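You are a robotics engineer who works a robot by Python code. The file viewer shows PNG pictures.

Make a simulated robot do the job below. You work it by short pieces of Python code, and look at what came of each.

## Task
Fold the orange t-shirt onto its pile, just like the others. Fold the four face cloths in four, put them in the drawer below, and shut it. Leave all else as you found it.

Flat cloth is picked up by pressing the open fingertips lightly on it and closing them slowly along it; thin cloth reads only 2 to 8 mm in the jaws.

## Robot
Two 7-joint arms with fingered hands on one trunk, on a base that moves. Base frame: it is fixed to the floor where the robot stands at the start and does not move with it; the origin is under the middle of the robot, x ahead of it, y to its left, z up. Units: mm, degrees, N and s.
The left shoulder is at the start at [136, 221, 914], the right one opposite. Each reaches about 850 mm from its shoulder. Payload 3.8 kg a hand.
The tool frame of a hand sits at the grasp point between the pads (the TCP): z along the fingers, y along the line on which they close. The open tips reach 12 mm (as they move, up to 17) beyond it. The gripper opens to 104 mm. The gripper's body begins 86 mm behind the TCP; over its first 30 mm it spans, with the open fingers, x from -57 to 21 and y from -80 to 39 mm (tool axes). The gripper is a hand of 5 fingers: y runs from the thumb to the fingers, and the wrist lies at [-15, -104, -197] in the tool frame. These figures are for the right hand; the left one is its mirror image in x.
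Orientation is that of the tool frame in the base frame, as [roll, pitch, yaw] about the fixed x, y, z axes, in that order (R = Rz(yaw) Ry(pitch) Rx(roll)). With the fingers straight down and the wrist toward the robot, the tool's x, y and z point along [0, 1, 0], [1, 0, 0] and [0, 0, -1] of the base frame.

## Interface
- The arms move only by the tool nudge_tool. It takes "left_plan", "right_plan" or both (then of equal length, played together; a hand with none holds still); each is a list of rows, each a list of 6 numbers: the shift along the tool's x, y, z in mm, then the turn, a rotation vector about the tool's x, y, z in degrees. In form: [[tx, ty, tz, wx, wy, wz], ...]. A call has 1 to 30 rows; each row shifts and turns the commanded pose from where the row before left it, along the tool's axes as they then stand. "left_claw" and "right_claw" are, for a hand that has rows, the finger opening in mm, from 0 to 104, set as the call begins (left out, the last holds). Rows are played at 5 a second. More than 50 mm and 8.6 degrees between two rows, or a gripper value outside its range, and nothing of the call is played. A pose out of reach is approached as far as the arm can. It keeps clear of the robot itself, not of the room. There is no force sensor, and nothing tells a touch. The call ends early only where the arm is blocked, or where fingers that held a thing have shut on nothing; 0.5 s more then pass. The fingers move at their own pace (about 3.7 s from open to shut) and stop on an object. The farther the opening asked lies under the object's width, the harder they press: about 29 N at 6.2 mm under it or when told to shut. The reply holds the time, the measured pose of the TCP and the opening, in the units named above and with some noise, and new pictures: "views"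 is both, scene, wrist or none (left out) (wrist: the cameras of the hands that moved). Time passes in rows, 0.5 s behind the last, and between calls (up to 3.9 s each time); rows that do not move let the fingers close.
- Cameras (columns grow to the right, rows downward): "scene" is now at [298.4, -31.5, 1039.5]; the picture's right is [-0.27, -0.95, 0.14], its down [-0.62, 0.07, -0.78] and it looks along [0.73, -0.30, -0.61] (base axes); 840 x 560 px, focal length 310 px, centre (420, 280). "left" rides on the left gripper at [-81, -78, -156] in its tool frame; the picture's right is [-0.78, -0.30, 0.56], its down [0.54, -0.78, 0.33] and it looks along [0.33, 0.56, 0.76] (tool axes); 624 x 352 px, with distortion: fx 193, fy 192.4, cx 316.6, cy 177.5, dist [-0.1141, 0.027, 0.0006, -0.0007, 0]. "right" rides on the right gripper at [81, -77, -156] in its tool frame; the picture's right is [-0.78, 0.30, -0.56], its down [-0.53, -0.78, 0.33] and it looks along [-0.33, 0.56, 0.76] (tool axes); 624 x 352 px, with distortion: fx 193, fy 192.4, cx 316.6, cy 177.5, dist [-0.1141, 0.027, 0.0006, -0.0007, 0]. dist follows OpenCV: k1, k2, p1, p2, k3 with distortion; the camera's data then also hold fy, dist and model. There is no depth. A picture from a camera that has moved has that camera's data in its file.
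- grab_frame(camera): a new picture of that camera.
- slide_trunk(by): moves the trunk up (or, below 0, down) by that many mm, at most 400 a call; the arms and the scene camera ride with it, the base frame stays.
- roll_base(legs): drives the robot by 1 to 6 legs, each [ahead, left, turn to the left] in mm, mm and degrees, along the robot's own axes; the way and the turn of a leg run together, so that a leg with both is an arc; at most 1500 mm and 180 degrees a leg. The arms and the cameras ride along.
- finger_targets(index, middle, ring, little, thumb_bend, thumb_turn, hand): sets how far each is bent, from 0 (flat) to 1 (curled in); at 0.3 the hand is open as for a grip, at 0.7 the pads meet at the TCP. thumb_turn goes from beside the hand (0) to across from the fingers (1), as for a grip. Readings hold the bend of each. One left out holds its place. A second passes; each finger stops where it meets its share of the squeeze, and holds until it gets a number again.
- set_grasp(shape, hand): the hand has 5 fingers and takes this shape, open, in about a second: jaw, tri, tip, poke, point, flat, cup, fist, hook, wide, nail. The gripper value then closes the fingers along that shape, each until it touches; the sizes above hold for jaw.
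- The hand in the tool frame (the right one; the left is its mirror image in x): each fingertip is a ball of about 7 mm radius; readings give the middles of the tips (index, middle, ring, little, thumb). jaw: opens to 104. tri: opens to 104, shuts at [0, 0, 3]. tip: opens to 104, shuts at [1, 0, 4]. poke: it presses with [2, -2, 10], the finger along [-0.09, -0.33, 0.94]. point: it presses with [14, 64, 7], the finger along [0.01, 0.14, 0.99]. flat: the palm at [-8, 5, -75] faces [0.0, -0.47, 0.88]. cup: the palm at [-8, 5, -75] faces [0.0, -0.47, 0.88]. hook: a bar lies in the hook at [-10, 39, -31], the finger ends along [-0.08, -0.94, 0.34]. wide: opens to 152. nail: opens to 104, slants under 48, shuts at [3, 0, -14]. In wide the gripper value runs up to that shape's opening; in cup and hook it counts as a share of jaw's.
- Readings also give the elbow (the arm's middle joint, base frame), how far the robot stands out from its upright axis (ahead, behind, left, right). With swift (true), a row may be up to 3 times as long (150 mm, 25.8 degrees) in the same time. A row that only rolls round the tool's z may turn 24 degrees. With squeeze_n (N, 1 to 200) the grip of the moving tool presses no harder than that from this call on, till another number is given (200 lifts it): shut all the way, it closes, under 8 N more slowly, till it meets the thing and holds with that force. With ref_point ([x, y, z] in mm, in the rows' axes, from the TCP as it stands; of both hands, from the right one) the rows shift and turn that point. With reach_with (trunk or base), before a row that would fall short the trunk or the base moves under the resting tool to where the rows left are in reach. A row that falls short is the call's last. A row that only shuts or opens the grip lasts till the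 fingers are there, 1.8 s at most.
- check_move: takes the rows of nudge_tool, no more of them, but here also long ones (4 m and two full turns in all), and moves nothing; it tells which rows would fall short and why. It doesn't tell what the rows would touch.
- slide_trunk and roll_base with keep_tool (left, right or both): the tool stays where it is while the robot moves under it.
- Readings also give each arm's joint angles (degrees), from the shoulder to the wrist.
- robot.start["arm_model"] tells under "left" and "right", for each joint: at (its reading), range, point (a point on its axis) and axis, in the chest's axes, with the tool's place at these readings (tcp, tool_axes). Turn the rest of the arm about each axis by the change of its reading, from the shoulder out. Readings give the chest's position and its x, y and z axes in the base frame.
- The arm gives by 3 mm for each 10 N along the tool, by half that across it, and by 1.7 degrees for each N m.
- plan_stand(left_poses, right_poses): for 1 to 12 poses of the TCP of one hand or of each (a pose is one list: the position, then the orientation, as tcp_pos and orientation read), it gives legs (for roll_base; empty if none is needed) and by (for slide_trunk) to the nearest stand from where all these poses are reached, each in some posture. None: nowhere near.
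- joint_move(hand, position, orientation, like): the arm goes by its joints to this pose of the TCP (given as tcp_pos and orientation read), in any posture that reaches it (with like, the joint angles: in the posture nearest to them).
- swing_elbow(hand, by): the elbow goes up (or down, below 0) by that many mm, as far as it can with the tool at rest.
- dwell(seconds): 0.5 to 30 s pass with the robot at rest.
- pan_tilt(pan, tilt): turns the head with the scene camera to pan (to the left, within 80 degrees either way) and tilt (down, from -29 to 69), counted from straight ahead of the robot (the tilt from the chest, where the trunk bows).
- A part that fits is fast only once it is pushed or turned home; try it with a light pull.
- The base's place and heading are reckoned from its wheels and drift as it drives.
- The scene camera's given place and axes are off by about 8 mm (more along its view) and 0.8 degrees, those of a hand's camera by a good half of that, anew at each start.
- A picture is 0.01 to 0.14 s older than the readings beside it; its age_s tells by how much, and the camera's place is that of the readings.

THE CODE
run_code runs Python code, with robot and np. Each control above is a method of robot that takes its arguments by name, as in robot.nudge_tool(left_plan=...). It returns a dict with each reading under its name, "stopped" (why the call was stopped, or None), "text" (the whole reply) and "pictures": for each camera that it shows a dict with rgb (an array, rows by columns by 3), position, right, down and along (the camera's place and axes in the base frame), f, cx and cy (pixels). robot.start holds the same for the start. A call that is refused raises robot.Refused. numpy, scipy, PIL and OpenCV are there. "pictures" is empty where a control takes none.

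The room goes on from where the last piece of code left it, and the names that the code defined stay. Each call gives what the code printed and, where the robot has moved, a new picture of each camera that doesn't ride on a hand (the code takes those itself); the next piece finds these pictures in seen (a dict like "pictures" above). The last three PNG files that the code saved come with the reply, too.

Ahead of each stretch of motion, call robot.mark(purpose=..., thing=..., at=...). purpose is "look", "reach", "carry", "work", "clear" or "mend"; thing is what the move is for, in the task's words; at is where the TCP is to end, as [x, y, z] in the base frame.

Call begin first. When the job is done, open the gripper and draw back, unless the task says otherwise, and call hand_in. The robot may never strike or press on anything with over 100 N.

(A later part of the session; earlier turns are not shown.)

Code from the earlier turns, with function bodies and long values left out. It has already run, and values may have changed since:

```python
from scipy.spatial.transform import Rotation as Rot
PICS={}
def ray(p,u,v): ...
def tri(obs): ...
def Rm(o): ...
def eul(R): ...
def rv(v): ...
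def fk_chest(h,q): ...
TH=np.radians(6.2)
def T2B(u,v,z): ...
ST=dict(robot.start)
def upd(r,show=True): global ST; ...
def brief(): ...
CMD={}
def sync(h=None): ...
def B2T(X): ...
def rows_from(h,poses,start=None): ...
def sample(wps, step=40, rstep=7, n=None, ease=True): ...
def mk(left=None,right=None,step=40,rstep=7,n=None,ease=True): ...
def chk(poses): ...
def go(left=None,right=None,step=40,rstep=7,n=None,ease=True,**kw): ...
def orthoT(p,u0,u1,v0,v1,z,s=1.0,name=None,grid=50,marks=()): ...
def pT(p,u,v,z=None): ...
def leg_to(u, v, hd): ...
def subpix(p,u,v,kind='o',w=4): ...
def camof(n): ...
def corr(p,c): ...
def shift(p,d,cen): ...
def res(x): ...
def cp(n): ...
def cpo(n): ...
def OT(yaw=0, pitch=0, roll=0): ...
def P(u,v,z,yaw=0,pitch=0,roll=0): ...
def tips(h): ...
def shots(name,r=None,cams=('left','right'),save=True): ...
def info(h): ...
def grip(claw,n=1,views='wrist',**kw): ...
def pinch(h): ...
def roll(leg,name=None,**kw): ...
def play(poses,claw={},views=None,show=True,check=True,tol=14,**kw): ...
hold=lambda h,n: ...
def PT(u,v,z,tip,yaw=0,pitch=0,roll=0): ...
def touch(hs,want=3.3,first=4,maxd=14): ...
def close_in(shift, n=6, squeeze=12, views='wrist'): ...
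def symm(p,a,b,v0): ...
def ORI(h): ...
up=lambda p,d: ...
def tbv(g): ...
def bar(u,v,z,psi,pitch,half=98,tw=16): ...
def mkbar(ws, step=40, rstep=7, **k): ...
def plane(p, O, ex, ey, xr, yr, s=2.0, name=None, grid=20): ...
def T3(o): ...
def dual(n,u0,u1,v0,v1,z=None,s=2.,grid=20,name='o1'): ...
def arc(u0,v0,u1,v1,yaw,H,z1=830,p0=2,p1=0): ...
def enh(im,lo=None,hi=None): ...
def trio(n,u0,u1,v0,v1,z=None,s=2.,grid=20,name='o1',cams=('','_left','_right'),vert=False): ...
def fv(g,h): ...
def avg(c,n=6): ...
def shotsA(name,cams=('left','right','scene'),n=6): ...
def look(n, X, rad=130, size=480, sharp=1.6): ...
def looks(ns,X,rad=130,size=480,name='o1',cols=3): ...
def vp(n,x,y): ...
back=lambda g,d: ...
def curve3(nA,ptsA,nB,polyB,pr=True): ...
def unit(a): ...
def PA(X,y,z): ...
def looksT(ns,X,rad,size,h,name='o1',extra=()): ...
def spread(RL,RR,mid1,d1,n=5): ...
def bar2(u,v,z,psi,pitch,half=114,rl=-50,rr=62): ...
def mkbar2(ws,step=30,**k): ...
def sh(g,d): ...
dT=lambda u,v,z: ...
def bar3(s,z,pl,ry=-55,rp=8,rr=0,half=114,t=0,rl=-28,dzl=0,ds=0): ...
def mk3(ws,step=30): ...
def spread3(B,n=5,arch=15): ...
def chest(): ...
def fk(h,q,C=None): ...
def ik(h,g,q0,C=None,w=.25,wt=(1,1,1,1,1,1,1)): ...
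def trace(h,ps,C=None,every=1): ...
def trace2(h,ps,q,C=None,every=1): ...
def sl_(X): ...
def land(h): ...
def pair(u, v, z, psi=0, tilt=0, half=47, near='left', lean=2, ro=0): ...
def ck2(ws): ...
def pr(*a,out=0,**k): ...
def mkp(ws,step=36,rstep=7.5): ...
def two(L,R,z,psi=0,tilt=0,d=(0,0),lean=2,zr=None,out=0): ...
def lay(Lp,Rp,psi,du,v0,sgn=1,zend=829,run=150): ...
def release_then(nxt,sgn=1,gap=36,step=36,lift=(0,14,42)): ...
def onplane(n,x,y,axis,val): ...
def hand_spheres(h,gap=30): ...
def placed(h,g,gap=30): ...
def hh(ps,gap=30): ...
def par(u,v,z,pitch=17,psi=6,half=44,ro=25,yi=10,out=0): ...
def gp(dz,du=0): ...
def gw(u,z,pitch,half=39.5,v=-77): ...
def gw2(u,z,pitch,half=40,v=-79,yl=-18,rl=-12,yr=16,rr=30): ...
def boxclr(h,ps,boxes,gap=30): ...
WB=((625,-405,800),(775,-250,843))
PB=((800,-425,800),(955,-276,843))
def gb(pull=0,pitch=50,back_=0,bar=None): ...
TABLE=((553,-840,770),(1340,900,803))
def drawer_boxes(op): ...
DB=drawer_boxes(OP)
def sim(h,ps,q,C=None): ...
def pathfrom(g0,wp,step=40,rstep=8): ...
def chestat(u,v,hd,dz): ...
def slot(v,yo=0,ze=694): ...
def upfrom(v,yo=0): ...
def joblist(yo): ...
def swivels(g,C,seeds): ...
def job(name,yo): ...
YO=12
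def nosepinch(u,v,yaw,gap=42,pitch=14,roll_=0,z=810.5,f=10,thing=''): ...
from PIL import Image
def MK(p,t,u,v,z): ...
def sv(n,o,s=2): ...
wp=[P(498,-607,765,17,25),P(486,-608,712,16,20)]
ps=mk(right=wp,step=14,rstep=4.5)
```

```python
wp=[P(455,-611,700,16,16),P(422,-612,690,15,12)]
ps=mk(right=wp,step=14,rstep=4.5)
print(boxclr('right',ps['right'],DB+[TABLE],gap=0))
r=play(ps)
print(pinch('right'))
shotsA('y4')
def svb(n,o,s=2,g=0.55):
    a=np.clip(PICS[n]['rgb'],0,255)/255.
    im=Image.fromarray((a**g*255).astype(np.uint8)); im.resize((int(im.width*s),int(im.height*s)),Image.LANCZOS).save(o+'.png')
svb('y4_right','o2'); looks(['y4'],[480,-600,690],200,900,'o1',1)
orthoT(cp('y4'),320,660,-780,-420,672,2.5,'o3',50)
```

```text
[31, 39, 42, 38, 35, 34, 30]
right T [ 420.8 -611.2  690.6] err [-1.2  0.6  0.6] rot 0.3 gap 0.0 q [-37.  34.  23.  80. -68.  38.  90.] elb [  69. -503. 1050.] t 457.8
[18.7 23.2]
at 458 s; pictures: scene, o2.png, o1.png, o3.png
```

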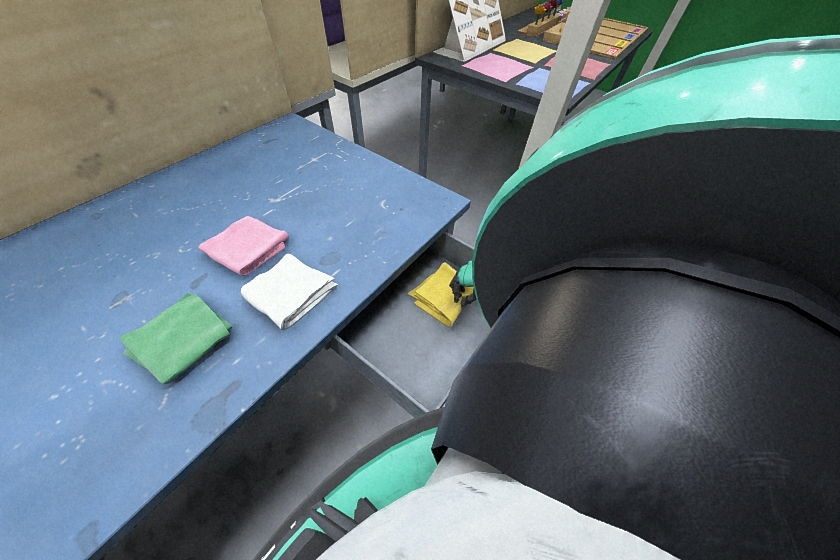

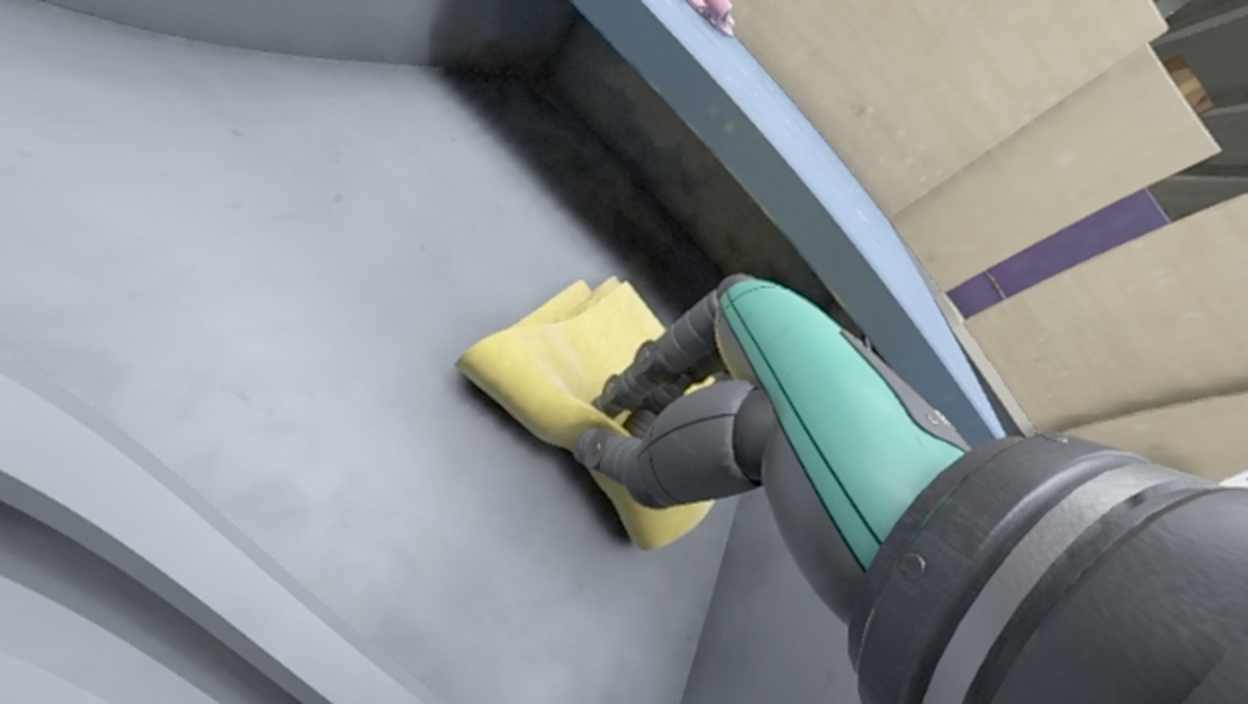

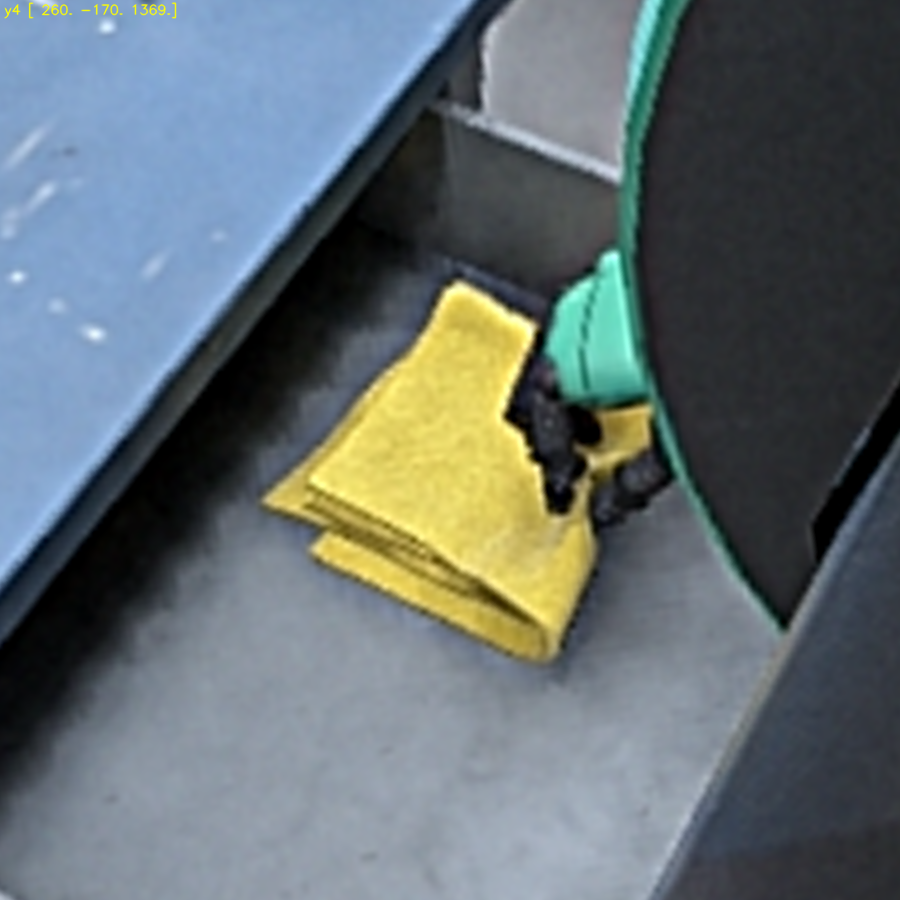

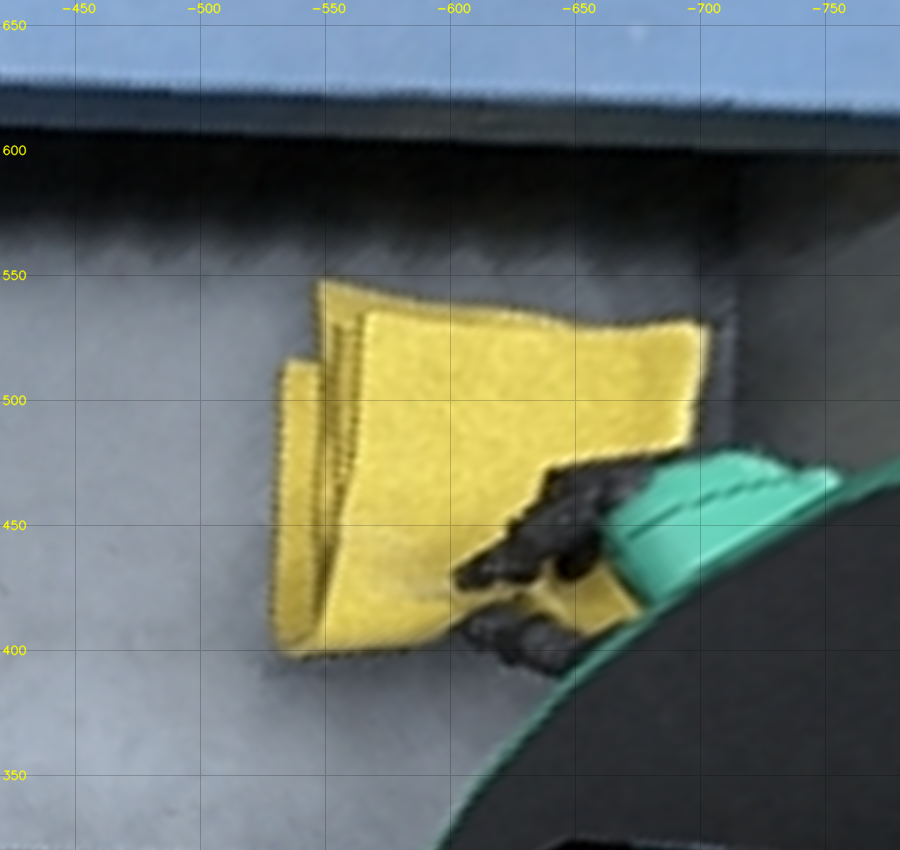

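```python
print('back corner',onplane('y4_right',267,39,2,660), onplane('y4_right',345,128,2,660))
orthoT(cp('y4'),560,1000,-480,-20,822,2.2,'o1',50)
```

```text
Traceback (most recent call last):
  File "code205", line 2, in <module>
    print('back corner',onplane('y4_right',267,39,2,660), onplane('y4_right',345,128,2,660))
                        ~~~~~~~^^^^^^^^^^^^^^^^^^^^^^^^^
  File "code164", line 6, in onplane
    p,a,b=vp(n,x,y);o,d=ray(p,a,b);o=B2T(o);d=B2T(d);return (o+d*(val-o[axis])/d[axis]).round(1)
          ~~^^^^^^^
  File "code76", line 25, in vp
    uv,p=VIEW[n];return (p,float(uv[int(y),int(x),0]),float(uv[int(y),int(x),1]))
         ~~~~^^^
KeyError: 'y4_right'
at 458 s; pictures: none, as the robot has not moved
```

```python
def rawplane(n,x,y,axis,val):
    o,d=ray(cp(n),x,y);o2=B2T(o);d2=B2T(o+d*100)-o2 if False else None
    o=np.array(o);d=np.array(d)
    return o,d
o,d=rawplane('y4_right',267,39,2,660); print(o,d)
def rawplane(n,x,y,axis,val):
    a,b=ray(cp(n),x,y); o=B2T(a); d=B2T(np.array(a)+np.array(b))-o
    return (o+d*(val-o[axis])/d[axis]).round(1)
print(B2T(np.zeros(3)))
print('back corner',rawplane('y4_right',267,39,2,660), rawplane('y4_right',345,128,2,660))
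orthoT(cp('y4'),560,1000,-480,-20,822,2.2,'o1',50)
```

```text
[ 361.74525573 -532.18661888  828.23247574] [ 0.77421676  0.54136274 -0.32789448]
[0. 0. 0.]
back corner [ 727.1 -334.9  660. ] [ 690.2 -594.8  660. ]
at 458 s; pictures: o1.png
```

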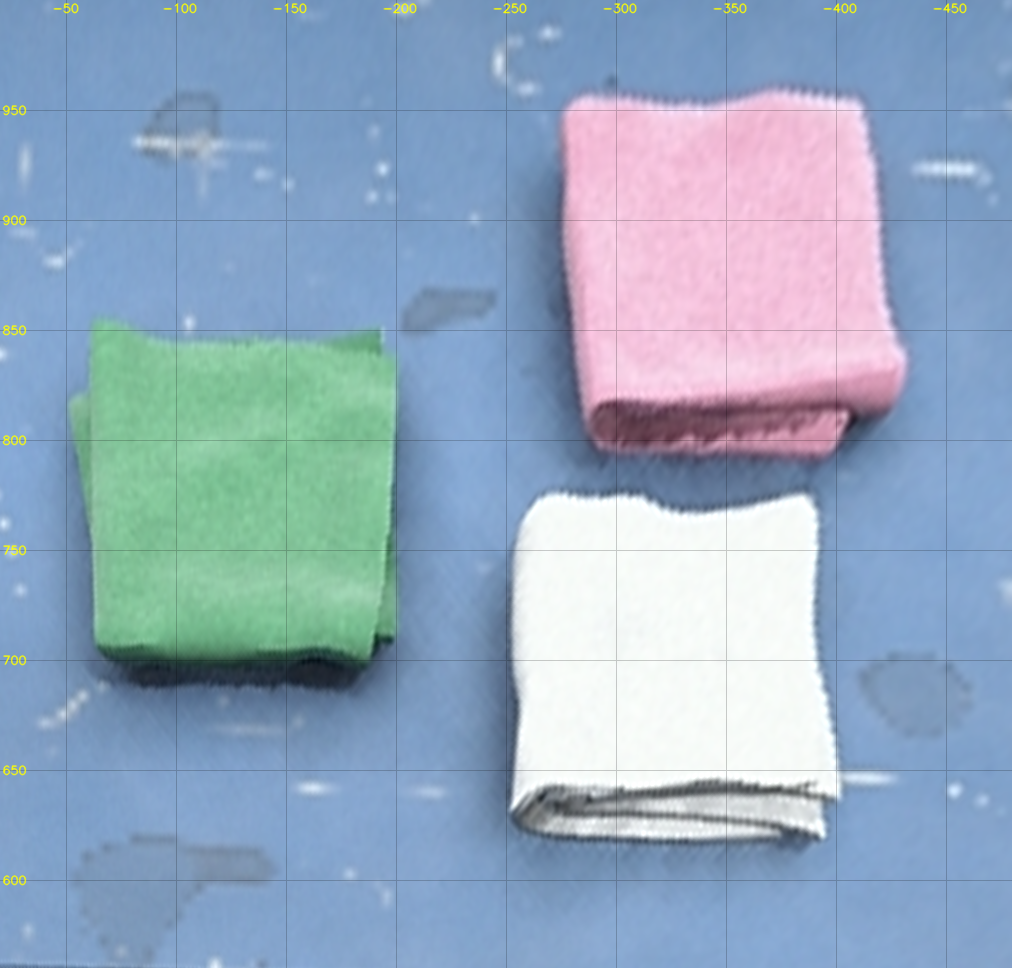

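```python
g0=CMD['right']
gw=PT(696,-244,810.5,(0,-36/2-8,3),-78,14,0); print(B2T(gw[0]))
rel=P(415,-612,696,15,12)
wp=[P(425,-608,765,14,20),P(520,-570,860,0,26),P(630,-420,890,-40,22),up(gw,45)]
ps=pathfrom(rel,wp,step=40,rstep=8)
print(len(ps)); trace('right',ps,every=2)
print(boxclr('right',ps,DB+[TABLE,WB,PB],gap=36))
chk({'right':[rel]+ps})
```

```text
[ 701.09423628 -267.96649739  819.70085646]
17
1 [ 416. -612.  715.] [-41.  33.  27.  85. -67.  39.  89.] 0.0 elb [  53. -500. 1059.]
3 [ 431. -606.  780.] [-47.  30.  35.  96. -64.  38.  93.] 0.0 elb [  27. -489. 1073.]
5 [ 488. -586.  840.] [-54.  37.  33. 110. -71.  19. 114.] 0.2 elb [  26. -519. 1106.]
7 [ 540. -552.  868.] [-66.  62.  28. 120. -37. -19. 103.] 1.3 elb [  87. -594. 1178.]
9 [ 586. -494.  883.] [-32.  68.  -3. 127. -17. -54.  91.] 0.2 elb [ 155. -602. 1139.]
11 [ 625. -428.  890.] [ -2.  41. -25. 123. -22. -80.  76.] 0.0 elb [ 208. -519. 1020.]
13 [ 658. -368.  887.] [ 14.  21. -33. 109. -32. -98.  78.] 0.0 elb [ 278. -429.  980.]
15 [ 686. -307.  876.] [  26.    4.  -35.   87.  -38. -108.   87.] 0.0 elb [ 340. -344.  988.]
17 [ 701. -268.  865.] [  33.   -6.  -33.   70.  -40. -111.   96.] 0.0 elb [ 373. -293. 1011.]
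[32, 47, 70, 65, 51, 56, 54, 53, 59, 59, 32, 26, 25, 21, 15, 9, 6]
every row is in reach
right fingertips at the last pose, as now bent (base frame): [[734.0, -192.0, 861.0], [716.0, -195.0, 863.0], [698.0, -197.0, 865.0], [684.0, -201.0, 877.0], [727.0, -175.0, 858.0]]
at 458 s; pictures: scene
```

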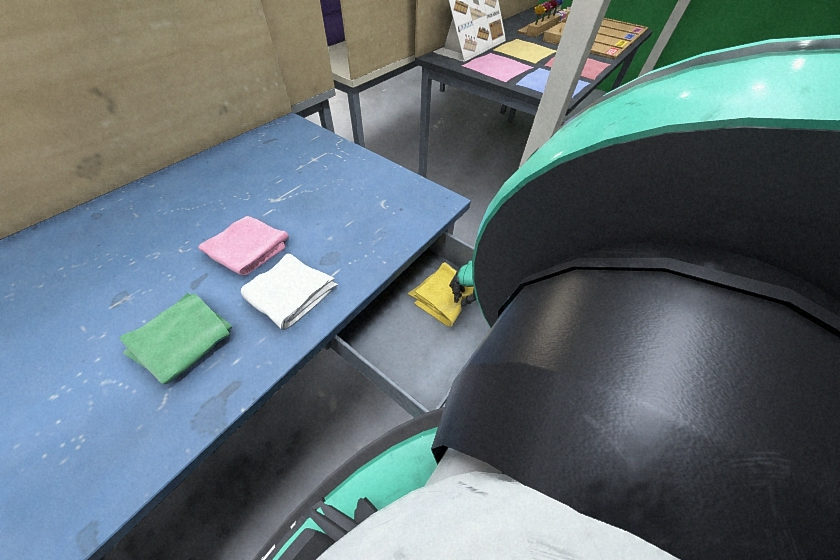

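```python
q0=np.array(ST['right_joint angles'],float)
LIM=np.array(robot.start['arm_model']['right']['range'])
def marg(Q): return np.minimum(Q-LIM[:,0],LIM[:,1]-Q).min(0).round()
for name,wp in {'a':[P(430,-608,765,16,20),P(530,-600,860,14,26),P(620,-545,880,-14,24),P(670,-410,890,-52,20),up(gw,45)],
                'b':[P(430,-608,765,10,20),P(530,-585,860,-14,22),P(630,-450,885,-50,20),up(gw,45)],
                'c':[P(435,-608,765,16,20),P(540,-590,860,10,26),P(640,-470,885,-28,24),up(gw,45)]}.items():
    ps=pathfrom(rel,wp,step=40,rstep=8);Q,E,EL=sim('right',ps,q0)
    print(name,len(ps),marg(Q),E.max().round(1),Q[-1].round(),np.abs(np.diff(Q,axis=0)).max(0).round(),min(boxclr('right',ps,DB+[TABLE],gap=36)))
qq=Q[-1]
gp=(gw[0]+T2B(2,-10,4),gw[1])
def wslide(v): return [P(672,-282,832,-60,20),P(632,-305,836,-32,26),P(598,-362,838,-2,30),P(572,v+8,838,16,30),P(520,v,820,19,28),P(498,v,765,17,25),P(486,v,712,16,20),P(455,v,700,16,16),P(422,v,690,15,12)]
ps=pathfrom(gp,wslide(-420),step=25,rstep=7);Q,E,EL=sim('right',ps,qq)
for i in range(0,len(ps),2): print(B2T(ps[i][0]).round(),Q[i].round(),E[i].round(1),EL[i].round())
print(boxclr('right',ps,DB+[TABLE],gap=0))
```

```text
a 19 [  0.   0. 105.  26.  93.  40.  19.] 112.8 [-66. 147.  42. 109.  66. -67. 153.] [18. 23.  6.  5. 24. 28. 16.] 33
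b 17 [  0.  18. 112.  19.  93.   4.  58.] 4.7 [  34.   -5.  -35.   70.  -37. -111.   97.] [24. 16. 18. 10. 31. 22. 24.] 33
c 18 [  0.   0. 105.  23.  95.  41.  19.] 112.8 [-66. 147.  42. 109.  66. -67. 153.] [13. 21.  6.  6. 28. 25. 14.] 34
[ 698. -278.  825.] [-66. 147.  36. 110.  62. -60. 154.] 124.6 [ 446. -487. 1318.]
[ 677. -281.  831.] [-66. 147.  35. 114.  51. -63. 151.] 111.5 [ 446. -487. 1317.]
[ 657. -288.  834.] [-66. 147.  32. 119.  39. -65. 150.] 95.3 [ 445. -489. 1316.]
[ 638. -300.  836.] [-66. 147.  27. 123.  25. -66. 149.] 77.8 [ 444. -490. 1315.]
[ 621. -319.  837.] [-66. 147.  20. 126.  10. -67. 150.] 58.6 [ 443. -493. 1313.]
[ 607. -346.  838.] [-66. 147.  10. 126.  -9. -68. 154.] 39.6 [ 441. -497. 1311.]
[ 589. -382.  838.] [-66. 143.  -0. 124. -32. -67. 158.] 23.9 [ 426. -519. 1305.]
[ 566. -415.  837.] [-66. 120.  -1. 118. -62. -55. 155.] 6.5 [ 341. -593. 1273.]
[ 519. -420.  819.] [-66. 104.  -1. 119. -75. -46. 150.] 5.5 [ 270. -621. 1246.]
[ 500. -420.  772.] [-66.  98.   0. 118. -75. -36. 147.] 32.8 [ 242. -625. 1234.]
[ 490. -420.  721.] [-66.  96.   0. 117. -72. -29. 145.] 66.4 [ 235. -626. 1232.]
[ 452. -420.  699.] [-36.  60. -22. 105. -82. -15. 127.] 0.1 [ 120. -580. 1111.]
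[ 422. -420.  690.] [-39.  62. -24. 107. -74. -18. 120.] 0.2 [ 119. -584. 1120.]
[9, 12, 15, 16, 17, 18, 18, 19, 20, 20, 20, 20, 20, 20, 20, 19, 19, 22, 24, 21, 24, 34, 39, 35, 30]
at 458 s; pictures: none, as the robot has not moved
```

```python
def jpath(qa,qb,n): 
    return [tuple(fk('right',qa+(qb-qa)*t)[:2]) for t in np.linspace(0,1,n+1)[1:]]
ps=pathfrom(rel,[P(430,-608,765,14,20),P(490,-600,850,14,26)],step=40,rstep=8);Q,E,EL=sim('right',ps,q0);qa=Q[-1];print(qa.round())
qb,e=ik('right',up(gw,60),np.array([33,-6,-33,70,-40,-111,96.]));print(qb.round(),e)
for g in jpath(qa,qb,12): print(B2T(g[0]).round(), B2T(g[1][:,2]).round(2))
```

```text
[-47.  36.  37. 103. -63.  37. 102.]
[  34.   -6.  -33.   72.  -40. -112.   94.] 0.002216890155351938
[ 526. -612.  837.] [ 0.53  0.04 -0.85]
[ 557. -620.  822.] [ 0.59 -0.03 -0.81]
[ 584. -619.  804.] [ 0.61 -0.1  -0.79]
[ 610. -608.  786.] [ 0.6  -0.15 -0.79]
[ 634. -586.  770.] [ 0.56 -0.19 -0.81]
[ 657. -553.  759.] [ 0.51 -0.2  -0.84]
[ 678. -511.  755.] [ 0.44 -0.2  -0.87]
[ 695. -463.  761.] [ 0.37 -0.19 -0.91]
[ 707. -412.  776.] [ 0.29 -0.18 -0.94]
[ 713. -361.  802.] [ 0.21 -0.19 -0.96]
[ 711. -312.  837.] [ 0.13 -0.2  -0.97]
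[ 701. -268.  880.] [ 0.05 -0.24 -0.97]
at 458 s; pictures: none, as the robot has not moved
```

```python
from scipy.optimize import least_squares
def optpath(qa,qb,n,zmin,line_w=0.06,C=None):
    pa=B2T(fk('right',qa,C)[0]);pb=B2T(fk('right',qb,C)[0])
    Q0=np.array([qa+(qb-qa)*t for t in np.linspace(0,1,n+1)[1:-1]])
    def f(x):
        Q=np.vstack([qa,x.reshape(-1,7),qb]);r=[np.diff(Q,axis=0).ravel()]
        Ps=np.array([B2T(fk('right',q,C)[0]) for q in Q[1:-1]]);t=np.linspace(0,1,n+1)[1:-1,None]
        L=pa+(pb-pa)*t
        r.append(((Ps-L)*line_w).ravel());r.append(np.maximum(zmin(Ps)-Ps[:,2],0)*1.5)
        return np.concatenate(r)
    x=least_squares(f,Q0.ravel(),max_nfev=25).x
    return np.vstack([x.reshape(-1,7),qb])
Qp=optpath(qa,qb,10,lambda Ps: np.minimum(880,850+(Ps[:,0]-490)*0.8))
G=[tuple(fk('right',q)[:2]) for q in Qp]
for q,g in zip(Qp,G): print(q.round(),B2T(g[0]).round(),B2T(g[1][:,2]).round(2),B2T(fk('right',q)[2][3]).round())
wp=[P(430,-608,765,14,20),P(490,-600,850,14,26)]+G[:-1]+[up(gw,60)]
ps=pathfrom(rel,wp,step=42,rstep=8);Q,E,EL=sim('right',ps,q0)
print(len(ps),marg(Q),E.max().round(1),Q[-1].round(),np.abs(np.diff(Q,axis=0)).max(0).round(),boxclr('right',ps,DB+[TABLE,WB],gap=36))
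```

```text
[-39.  31.  31. 106. -61.  22. 101.] [ 557. -581.  880.] [ 0.61  0.07 -0.79] [  58. -494. 1051.]
[-32.  26.  22. 108. -59.   8. 101.] [ 596. -559.  880.] [ 0.7   0.02 -0.72] [  75. -469. 1022.]
[-25.  21.  14. 108. -57.  -7. 100.] [ 632. -535.  880.] [ 0.74 -0.03 -0.67] [ 100. -444.  997.]
[-17.  17.   6. 107. -56. -23.  99.] [ 665. -507.  880.] [ 0.75 -0.08 -0.66] [ 133. -419.  976.]
[ -9.  12.  -1. 105. -54. -38.  98.] [ 695. -473.  880.] [ 0.72 -0.11 -0.68] [ 173. -394.  963.]
[ -0.   8.  -8. 102. -52. -54.  97.] [ 720. -433.  880.] [ 0.66 -0.12 -0.74] [ 218. -372.  957.]
[  9.   4. -15.  97. -50. -69.  97.] [ 736. -388.  880.] [ 0.57 -0.12 -0.81] [ 264. -350.  961.]
[ 18.   1. -21.  90. -47. -84.  96.] [ 740. -342.  880.] [ 0.44 -0.13 -0.89] [ 308. -331.  973.]
[ 26.  -3. -27.  82. -44. -98.  95.] [ 729. -300.  880.] [ 0.26 -0.17 -0.95] [ 346. -312.  992.]
[  34.   -6.  -33.   72.  -40. -112.   94.] [ 701. -268.  880.] [ 0.05 -0.24 -0.97] [ 375. -294. 1012.]
21 [ 18.   0. 110.  36.  96.  16.  66.] 0.2 [ 26. -23. -11.  72. -68. -99.  84.] [ 6.  7.  6.  6.  4. 11.  5.] [34, 51, 74, 60, 58, 62, 52, 49, 49, 49, 49, 50, 49, 31, 16, 18, 19, 20, 20, 20, 20]
at 458 s; pictures: none, as the robot has not moved
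```

```python
def ypr(R_):
    M=rv([0,0,-np.degrees(TH)])@R_@Rm([180,0,90]).T
    e=Rot.from_matrix(M).as_euler('ZYX',degrees=True);return np.array([e[0],-e[1],e[2]]).round(1)
for g in G: print(B2T(g[0]).round(),ypr(g[1]))
from scipy.spatial.transform import Slerp
best=[]
for y1,p1,r1 in [(0,30,0),(-5,32,0),(0,36,5),(-8,28,5),(-10,34,0),(-5,38,5)]:
  for y2,p2,r2 in [(-35,28,0),(-30,32,10),(-40,24,10)]:
    wp=[P(430,-608,765,14,20),P(490,-596,850,10,26),P(580,-550,880,y1,p1,r1),P(680,-430,885,y2,p2,r2),up(gw,50)]
    ps=pathfrom(rel,wp,step=42,rstep=8);Q,E,EL=sim('right',ps,q0)
    print((y1,p1,r1),(y2,p2,r2),len(ps),marg(Q),E.max().round(1),Q[-1].round(),np.abs(np.diff(Q,axis=0)).max().round())
```

```text
[ 557. -581.  880.] [ 2.3 38.   2.3]
[ 596. -559.  880.] [-14.8  43.1  11.6]
[ 632. -535.  880.] [-33.3  43.5  22.6]
[ 665. -507.  880.] [-49.3  39.7  31.2]
[ 695. -473.  880.] [-60.8  33.2  35.3]
[ 720. -433.  880.] [-68.1  26.   34.7]
[ 736. -388.  880.] [-72.5  19.6  30.3]
[ 740. -342.  880.] [-74.9  15.1  22.7]
[ 729. -300.  880.] [-76.6  13.1  12.5]
[ 701. -268.  880.] [-78.  14.  -0.]
(0, 30, 0) (-35, 28, 0) 19 [  8.  17. 110.  26.  95.   4.  49.] 0.8 [  33.   -6.  -33.   71.  -40. -111.   95.] 25.0
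(0, 30, 0) (-30, 32, 10) 19 [  9.  15. 110.  28.  94.   5.  50.] 0.8 [  32.   -8.  -31.   71.  -43. -110.   94.] 25.0
(0, 30, 0) (-40, 24, 10) 19 [  8.  19. 109.  26.  95.   2.  49.] 0.8 [  35.   -4.  -36.   71.  -36. -113.   97.] 27.0
(-5, 32, 0) (-35, 28, 0) 18 [  9.  15. 110.  25.  94.   5.  55.] 0.7 [  32.   -8.  -31.   71.  -43. -110.   94.] 25.0
(-5, 32, 0) (-30, 32, 10) 19 [  9.  15. 110.  27.  94.   6.  55.] 0.6 [  32.   -8.  -30.   71.  -45. -109.   93.] 25.0
(-5, 32, 0) (-40, 24, 10) 18 [  9.  18. 110.  26.  94.   3.  55.] 0.6 [  34.   -5.  -34.   71.  -39. -112.   96.] 25.0
(0, 36, 5) (-35, 28, 0) 19 [ 17.  16. 110.  27.  96.   5.  54.] 0.6 [  32.   -7.  -31.   71.  -43. -110.   94.] 23.0
(0, 36, 5) (-30, 32, 10) 19 [ 17.  14. 110.  29.  96.   6.  54.] 0.6 [  31.   -9.  -29.   71.  -45. -109.   93.] 22.0
(0, 36, 5) (-40, 24, 10) 19 [ 17.  18. 110.  28.  96.   3.  53.] 0.5 [  34.   -5.  -34.   71.  -38. -112.   96.] 23.0
(-8, 28, 5) (-35, 28, 0) 18 [  0.   0. 105.  25.  95.  42.  18.] 110.7 [-66. 147.  42. 109.  66. -68. 152.] 28.0
(-8, 28, 5) (-30, 32, 10) 19 [  0.   0. 105.  27.  95.  42.   5.] 110.7 [-66. 147.  42. 109.  66. -68. 152.] 28.0
(-8, 28, 5) (-40, 24, 10) 18 [  0.   0. 105.  26.  95.  44.  13.] 110.7 [-66. 147.  42. 109.  66. -68. 152.] 25.0
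(-10, 34, 0) (-35, 28, 0) 18 [  9.  15. 110.  25.  94.   6.  56.] 0.6 [  32.   -8.  -30.   71.  -45. -109.   93.] 26.0
(-10, 34, 0) (-30, 32, 10) 20 [  9.  14. 110.  26.  95.   6.  56.] 0.7 [  31.   -9.  -29.   71.  -46. -109.   93.] 25.0
(-10, 34, 0) (-40, 24, 10) 18 [  9.  17. 110.  25.  94.   4.  57.] 0.6 [  33.   -6.  -33.   71.  -41. -111.   95.] 26.0
(-5, 38, 5) (-35, 28, 0) 19 [ 17.  14. 110.  27.  96.   6.  57.] 0.5 [  31.   -9.  -29.   71.  -45. -109.   93.] 24.0
(-5, 38, 5) (-30, 32, 10) 19 [ 17.  13. 110.  29.  95.   7.  58.] 0.5 [  31.  -10.  -28.   71.  -47. -108.   92.] 20.0
(-5, 38, 5) (-40, 24, 10) 19 [ 17.  17. 110.  27.  96.   4.  56.] 0.5 [  33.   -6.  -32.   71.  -41. -111.   95.] 23.0
at 458 s; pictures: none, as the robot has not moved
```

```python
MK('clear','yellow face cloth',430,-608,765)
g0=CMD['right']
def lerp(a,b,t): return (a[0]+(b[0]-a[0])*t, Slerp([0,1],Rot.from_matrix([a[1],b[1]]))(t).as_matrix())
rows=[lerp(g0,rel,(i+1)/6) for i in range(6)]
rows+=pathfrom(rel,[P(430,-608,765,14,20)],step=28,rstep=8)
play({'right':rows},claw={'right':36},show=False); info('right')
MK('reach','white face cloth',701,-268,820)
gpre=(gw[0]+[0,0,48],gw[1])
ps=mk(right=[P(490,-596,850,10,26),P(580,-550,880,-5,40,5),P(680,-430,888,-30,33,10),gpre],step=40,rstep=7.5)
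play(ps)
shotsA('w0')
svb('w0_right','o2',g=1); looks(['w0'],[480,-600,690],170,800,'o1',1)
```

```text
right cmd [ 430. -608.  765.] err [-0.8  0.8  0.5] rot [0.4 0.4 0.1] gap 36.3 tipz [  3.7   4.3  -0.6 -12.6   3.1] tipy [ 24.7  25.5  24.6  28.4 -26.3] abs z [770.3 769.9 774.1 786.6 753.8]
right T [ 699.8 -266.   868. ] err [-1.5  1.8  0.3] rot 0.3 gap 36.3 q [  34.   -5.  -35.   71.  -38. -112.   96.] elb [ 376. -297. 1012.] t 464.6
at 465 s; pictures: scene, o2.png, o1.png
```

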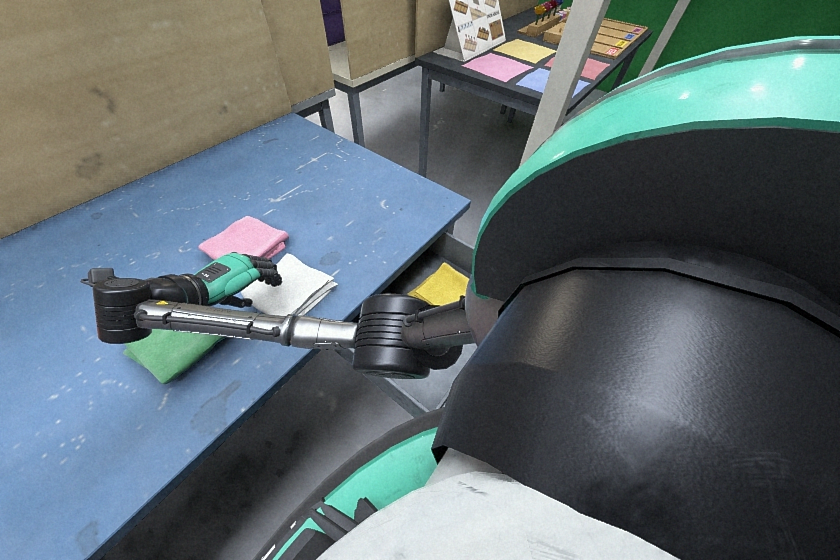

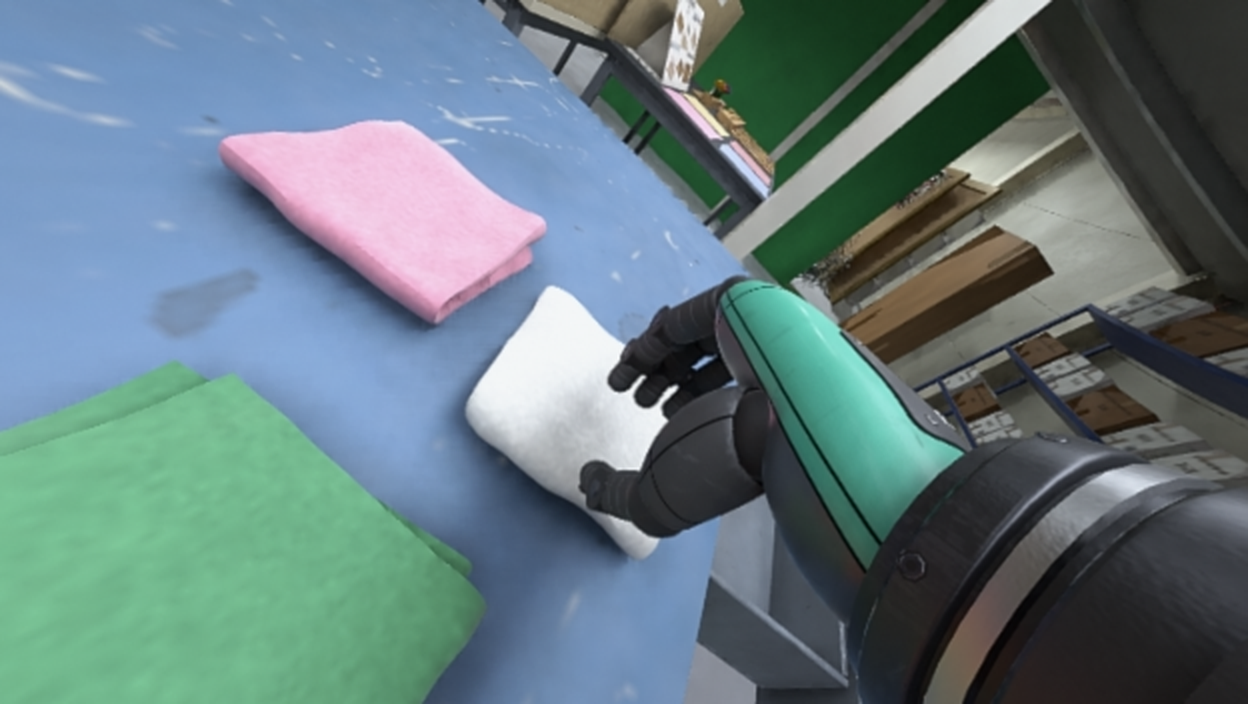

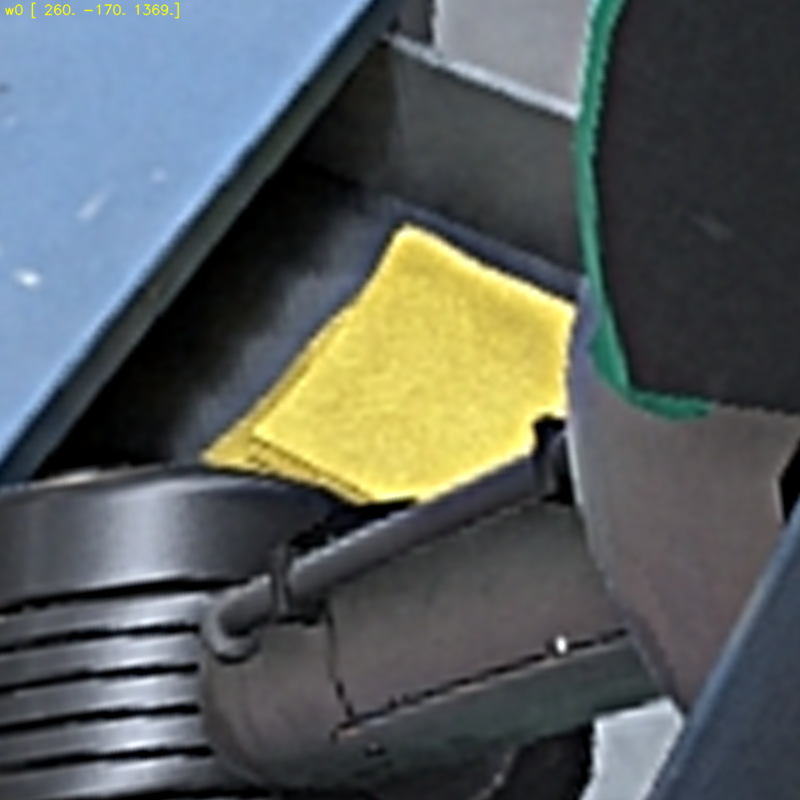

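```python
orthoT(cp('w0_right'),580,1000,-460,-150,815,2.4,'o1',50)
q0=np.array(ST['right_joint angles'],float)
def wslide(v): return [P(672,-282,832,-60,20),P(632,-305,836,-32,26),P(598,-362,838,-2,30),P(572,v+8,838,16,30),P(520,v,820,19,28),P(498,v,765,17,25),P(486,v,712,16,20),P(455,v,700,16,16),P(422,v,690,15,12)]
ps=[gw]+pathfrom(gp,wslide(-420),step=25,rstep=7);Q,E,EL=sim('right',ps,q0)
for i in range(0,len(ps),2): print(B2T(ps[i][0]).round(),Q[i].round(),E[i].round(1),EL[i].round())
print(marg(Q))
```

```text
[ 701. -268.  820.] [  33.   -6.  -35.   62.  -37. -105.  102.] 0.0 [ 372. -292. 1011.]
[ 688. -279.  828.] [  27.    0.  -39.   75.  -38. -105.   96.] 0.0 [ 347. -321.  991.]
[ 667. -284.  833.] [  20.    9.  -44.   90.  -39. -100.   90.] 0.0 [ 311. -365.  976.]
[ 647. -293.  835.] [ 14.  21. -48. 102. -39. -92.  87.] 0.0 [ 276. -419.  976.]
[ 629. -308.  836.] [  9.  33. -49. 112. -37. -81.  86.] 0.0 [ 247. -477.  995.]
[ 614. -331.  837.] [  4.  48. -49. 119. -35. -66.  89.] 0.0 [ 223. -539. 1038.]
[ 598. -362.  838.] [ -0.  64. -47. 121. -40. -49.  99.] 0.0 [ 209. -588. 1100.]
[ 579. -403.  838.] [ -5.  79. -45. 118. -59. -32. 124.] 0.2 [ 206. -617. 1170.]
[ 540. -419.  830.] [ -9.  87. -47. 118. -77. -32. 143.] 0.1 [ 207. -625. 1207.]
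[ 508. -420.  798.] [-12.  85. -50. 116. -82. -34. 144.] 0.0 [ 201. -623. 1196.]
[ 494. -420.  747.] [-12.  76. -52. 108. -83. -31. 141.] 0.0 [ 191. -612. 1155.]
[ 477. -420.  707.] [-11.  71. -53. 104. -79. -28. 137.] 0.1 [ 186. -603. 1132.]
[ 433. -420.  693.] [-14.  73. -55. 106. -73. -29. 131.] 0.1 [ 181. -606. 1140.]
[51. 17. 92. 23. 81. 10. 26.]
at 465 s; pictures: o1.png
```

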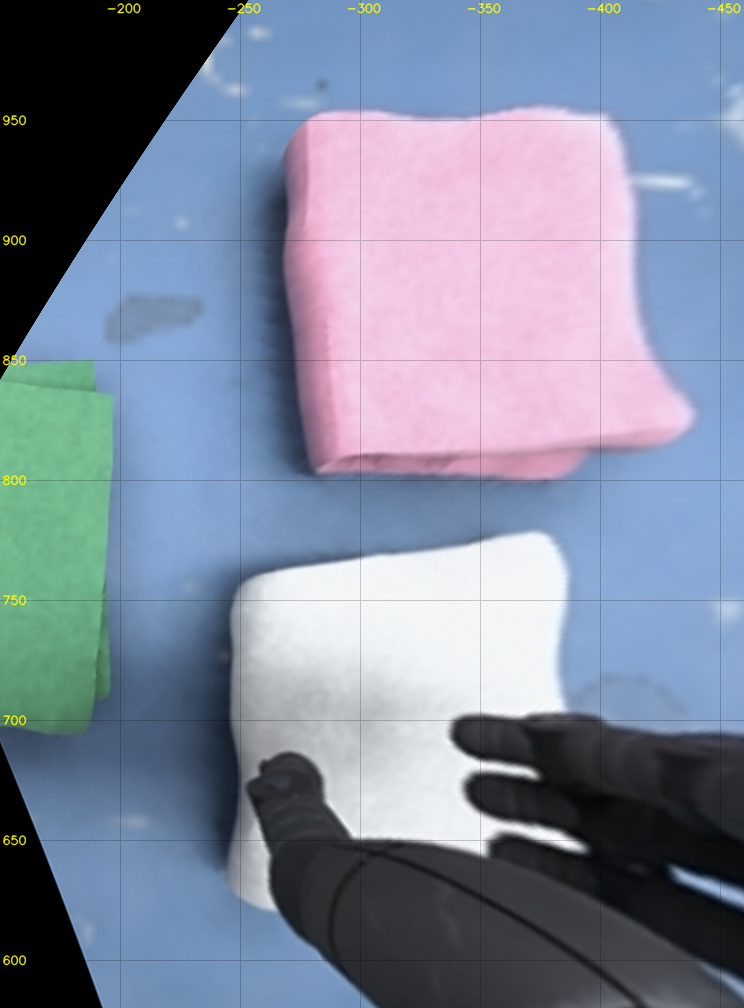

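```python
nosepinch(694,-238,-78,gap=38,thing='white face cloth')
shotsA('w1')
svb('w1_right','o2',g=1); looks(['w1'],[700,-320,815],170,800,'o1',1)
```

```text
right cmd [ 699.3 -262.9  819.9] err [-1.7  1.2 -0.3] rot [-0.  -0.2 -0.3] gap 37.0 tipz [  3.6   3.5  -0.1 -11.3   3.1] tipy [ 25.8  26.4  26.   29.  -26.3] abs z [822.3 822.6 826.1 837.8 810.2]
right cmd [ 699.3 -262.9  817.4] err [-1.4  2.   0.4] rot [-0.  -0.2 -0.3] gap 37.2 tipz [  3.6   3.5  -0.1 -11.3   3.1] tipy [ 25.8  26.4  26.   29.  -26.3] abs z [820.5 820.8 824.3 836.  808.4]
right cmd [ 701.4 -272.7  821.4] err [-0.6  1.6  1.2] rot [ 0.1 -0.2 -0.3] gap 0.0 tipz [  3.8   3.2   0.8 -12.3   3.6] tipy [  1.6   4.9   0.    2.1 -14.1] abs z [819.3 820.7 822.  835.3 815.7]
[16.6 21.8]
at 469 s; pictures: scene, o2.png, o1.png
```

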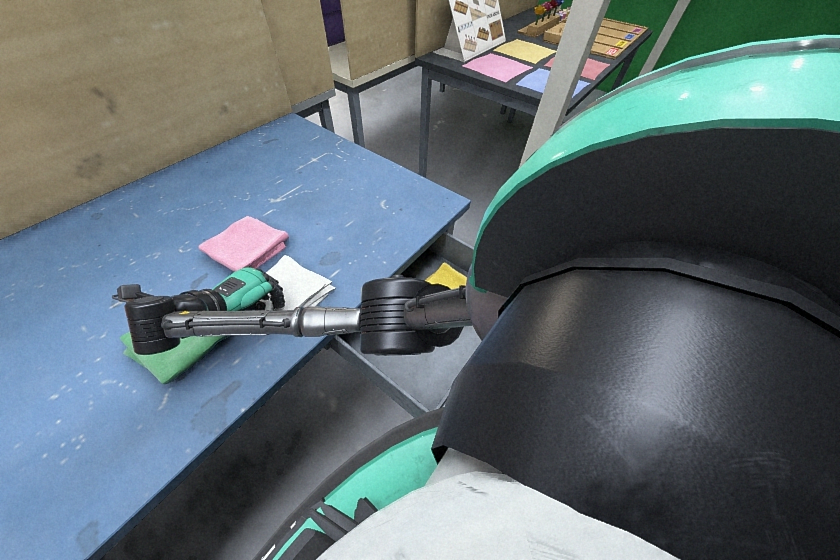

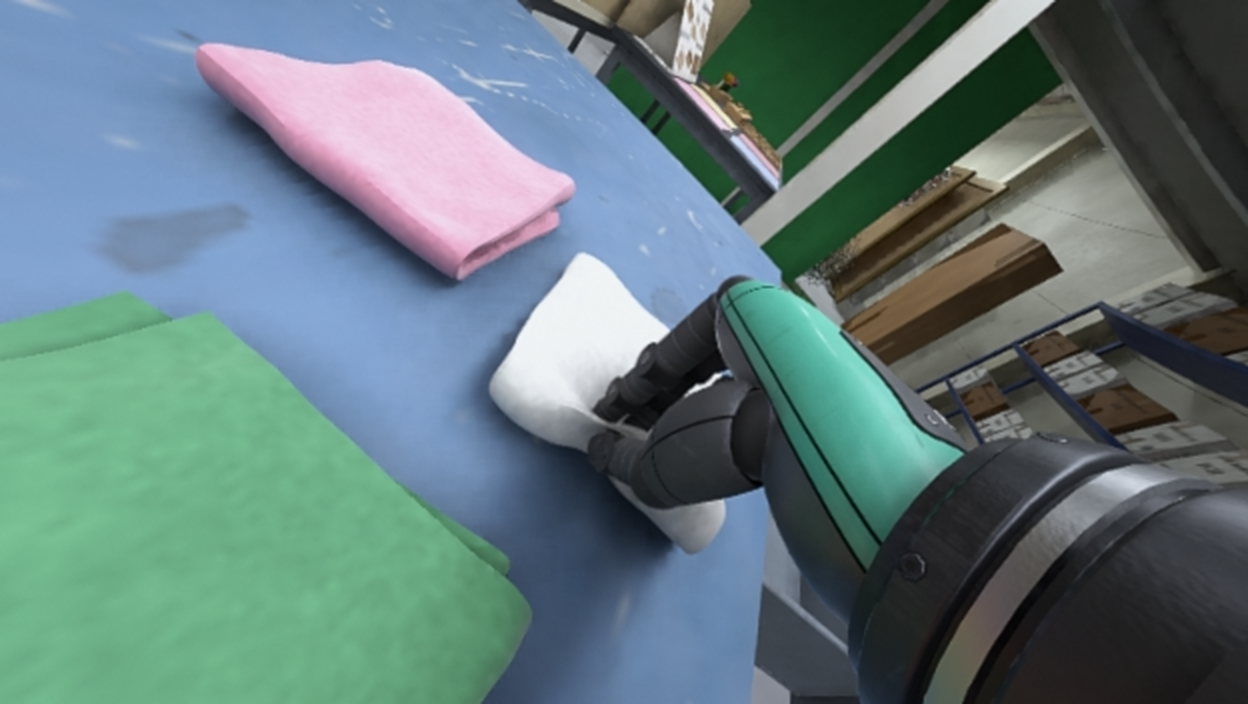

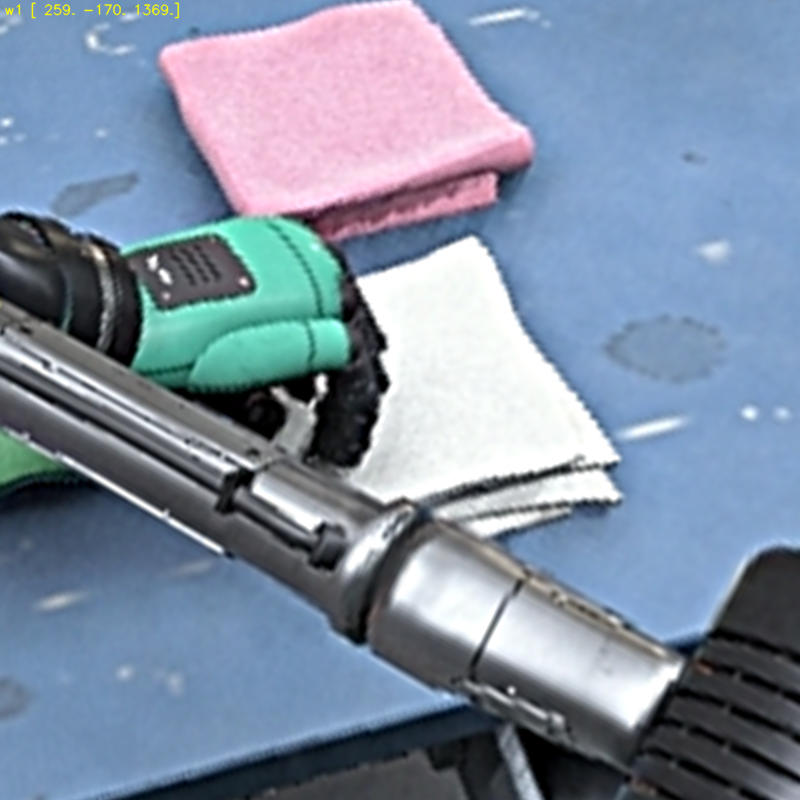

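```python
MK('carry','white face cloth',422,-420,690)
ps=mk(right=[P(672,-282,832,-62,20),P(632,-305,836,-34,26),P(600,-362,838,-5,29),P(575,-410,838,11,30),P(530,-420,824,14,28)],step=17,rstep=5.5)
print(len(ps['right']))
play(ps);print(pinch('right'))
shotsA('w2')
svb('w2_right','o2',g=1); looks(['w2'],[560,-420,800],200,800,'o1',1)
orthoT(cp('w2'),420,760,-600,-240,818,2.5,'o3',50)
```

```text
22
right T [ 528.1 -419.1  824.9] err [-2.   0.7  0.9] rot 0.2 gap 0.0 q [  4.  87. -64. 120. -70. -37. 137.] elb [ 210. -625. 1208.] t 473.7
[17.6 22.3]
at 474 s; pictures: scene, o2.png, o1.png, o3.png
```

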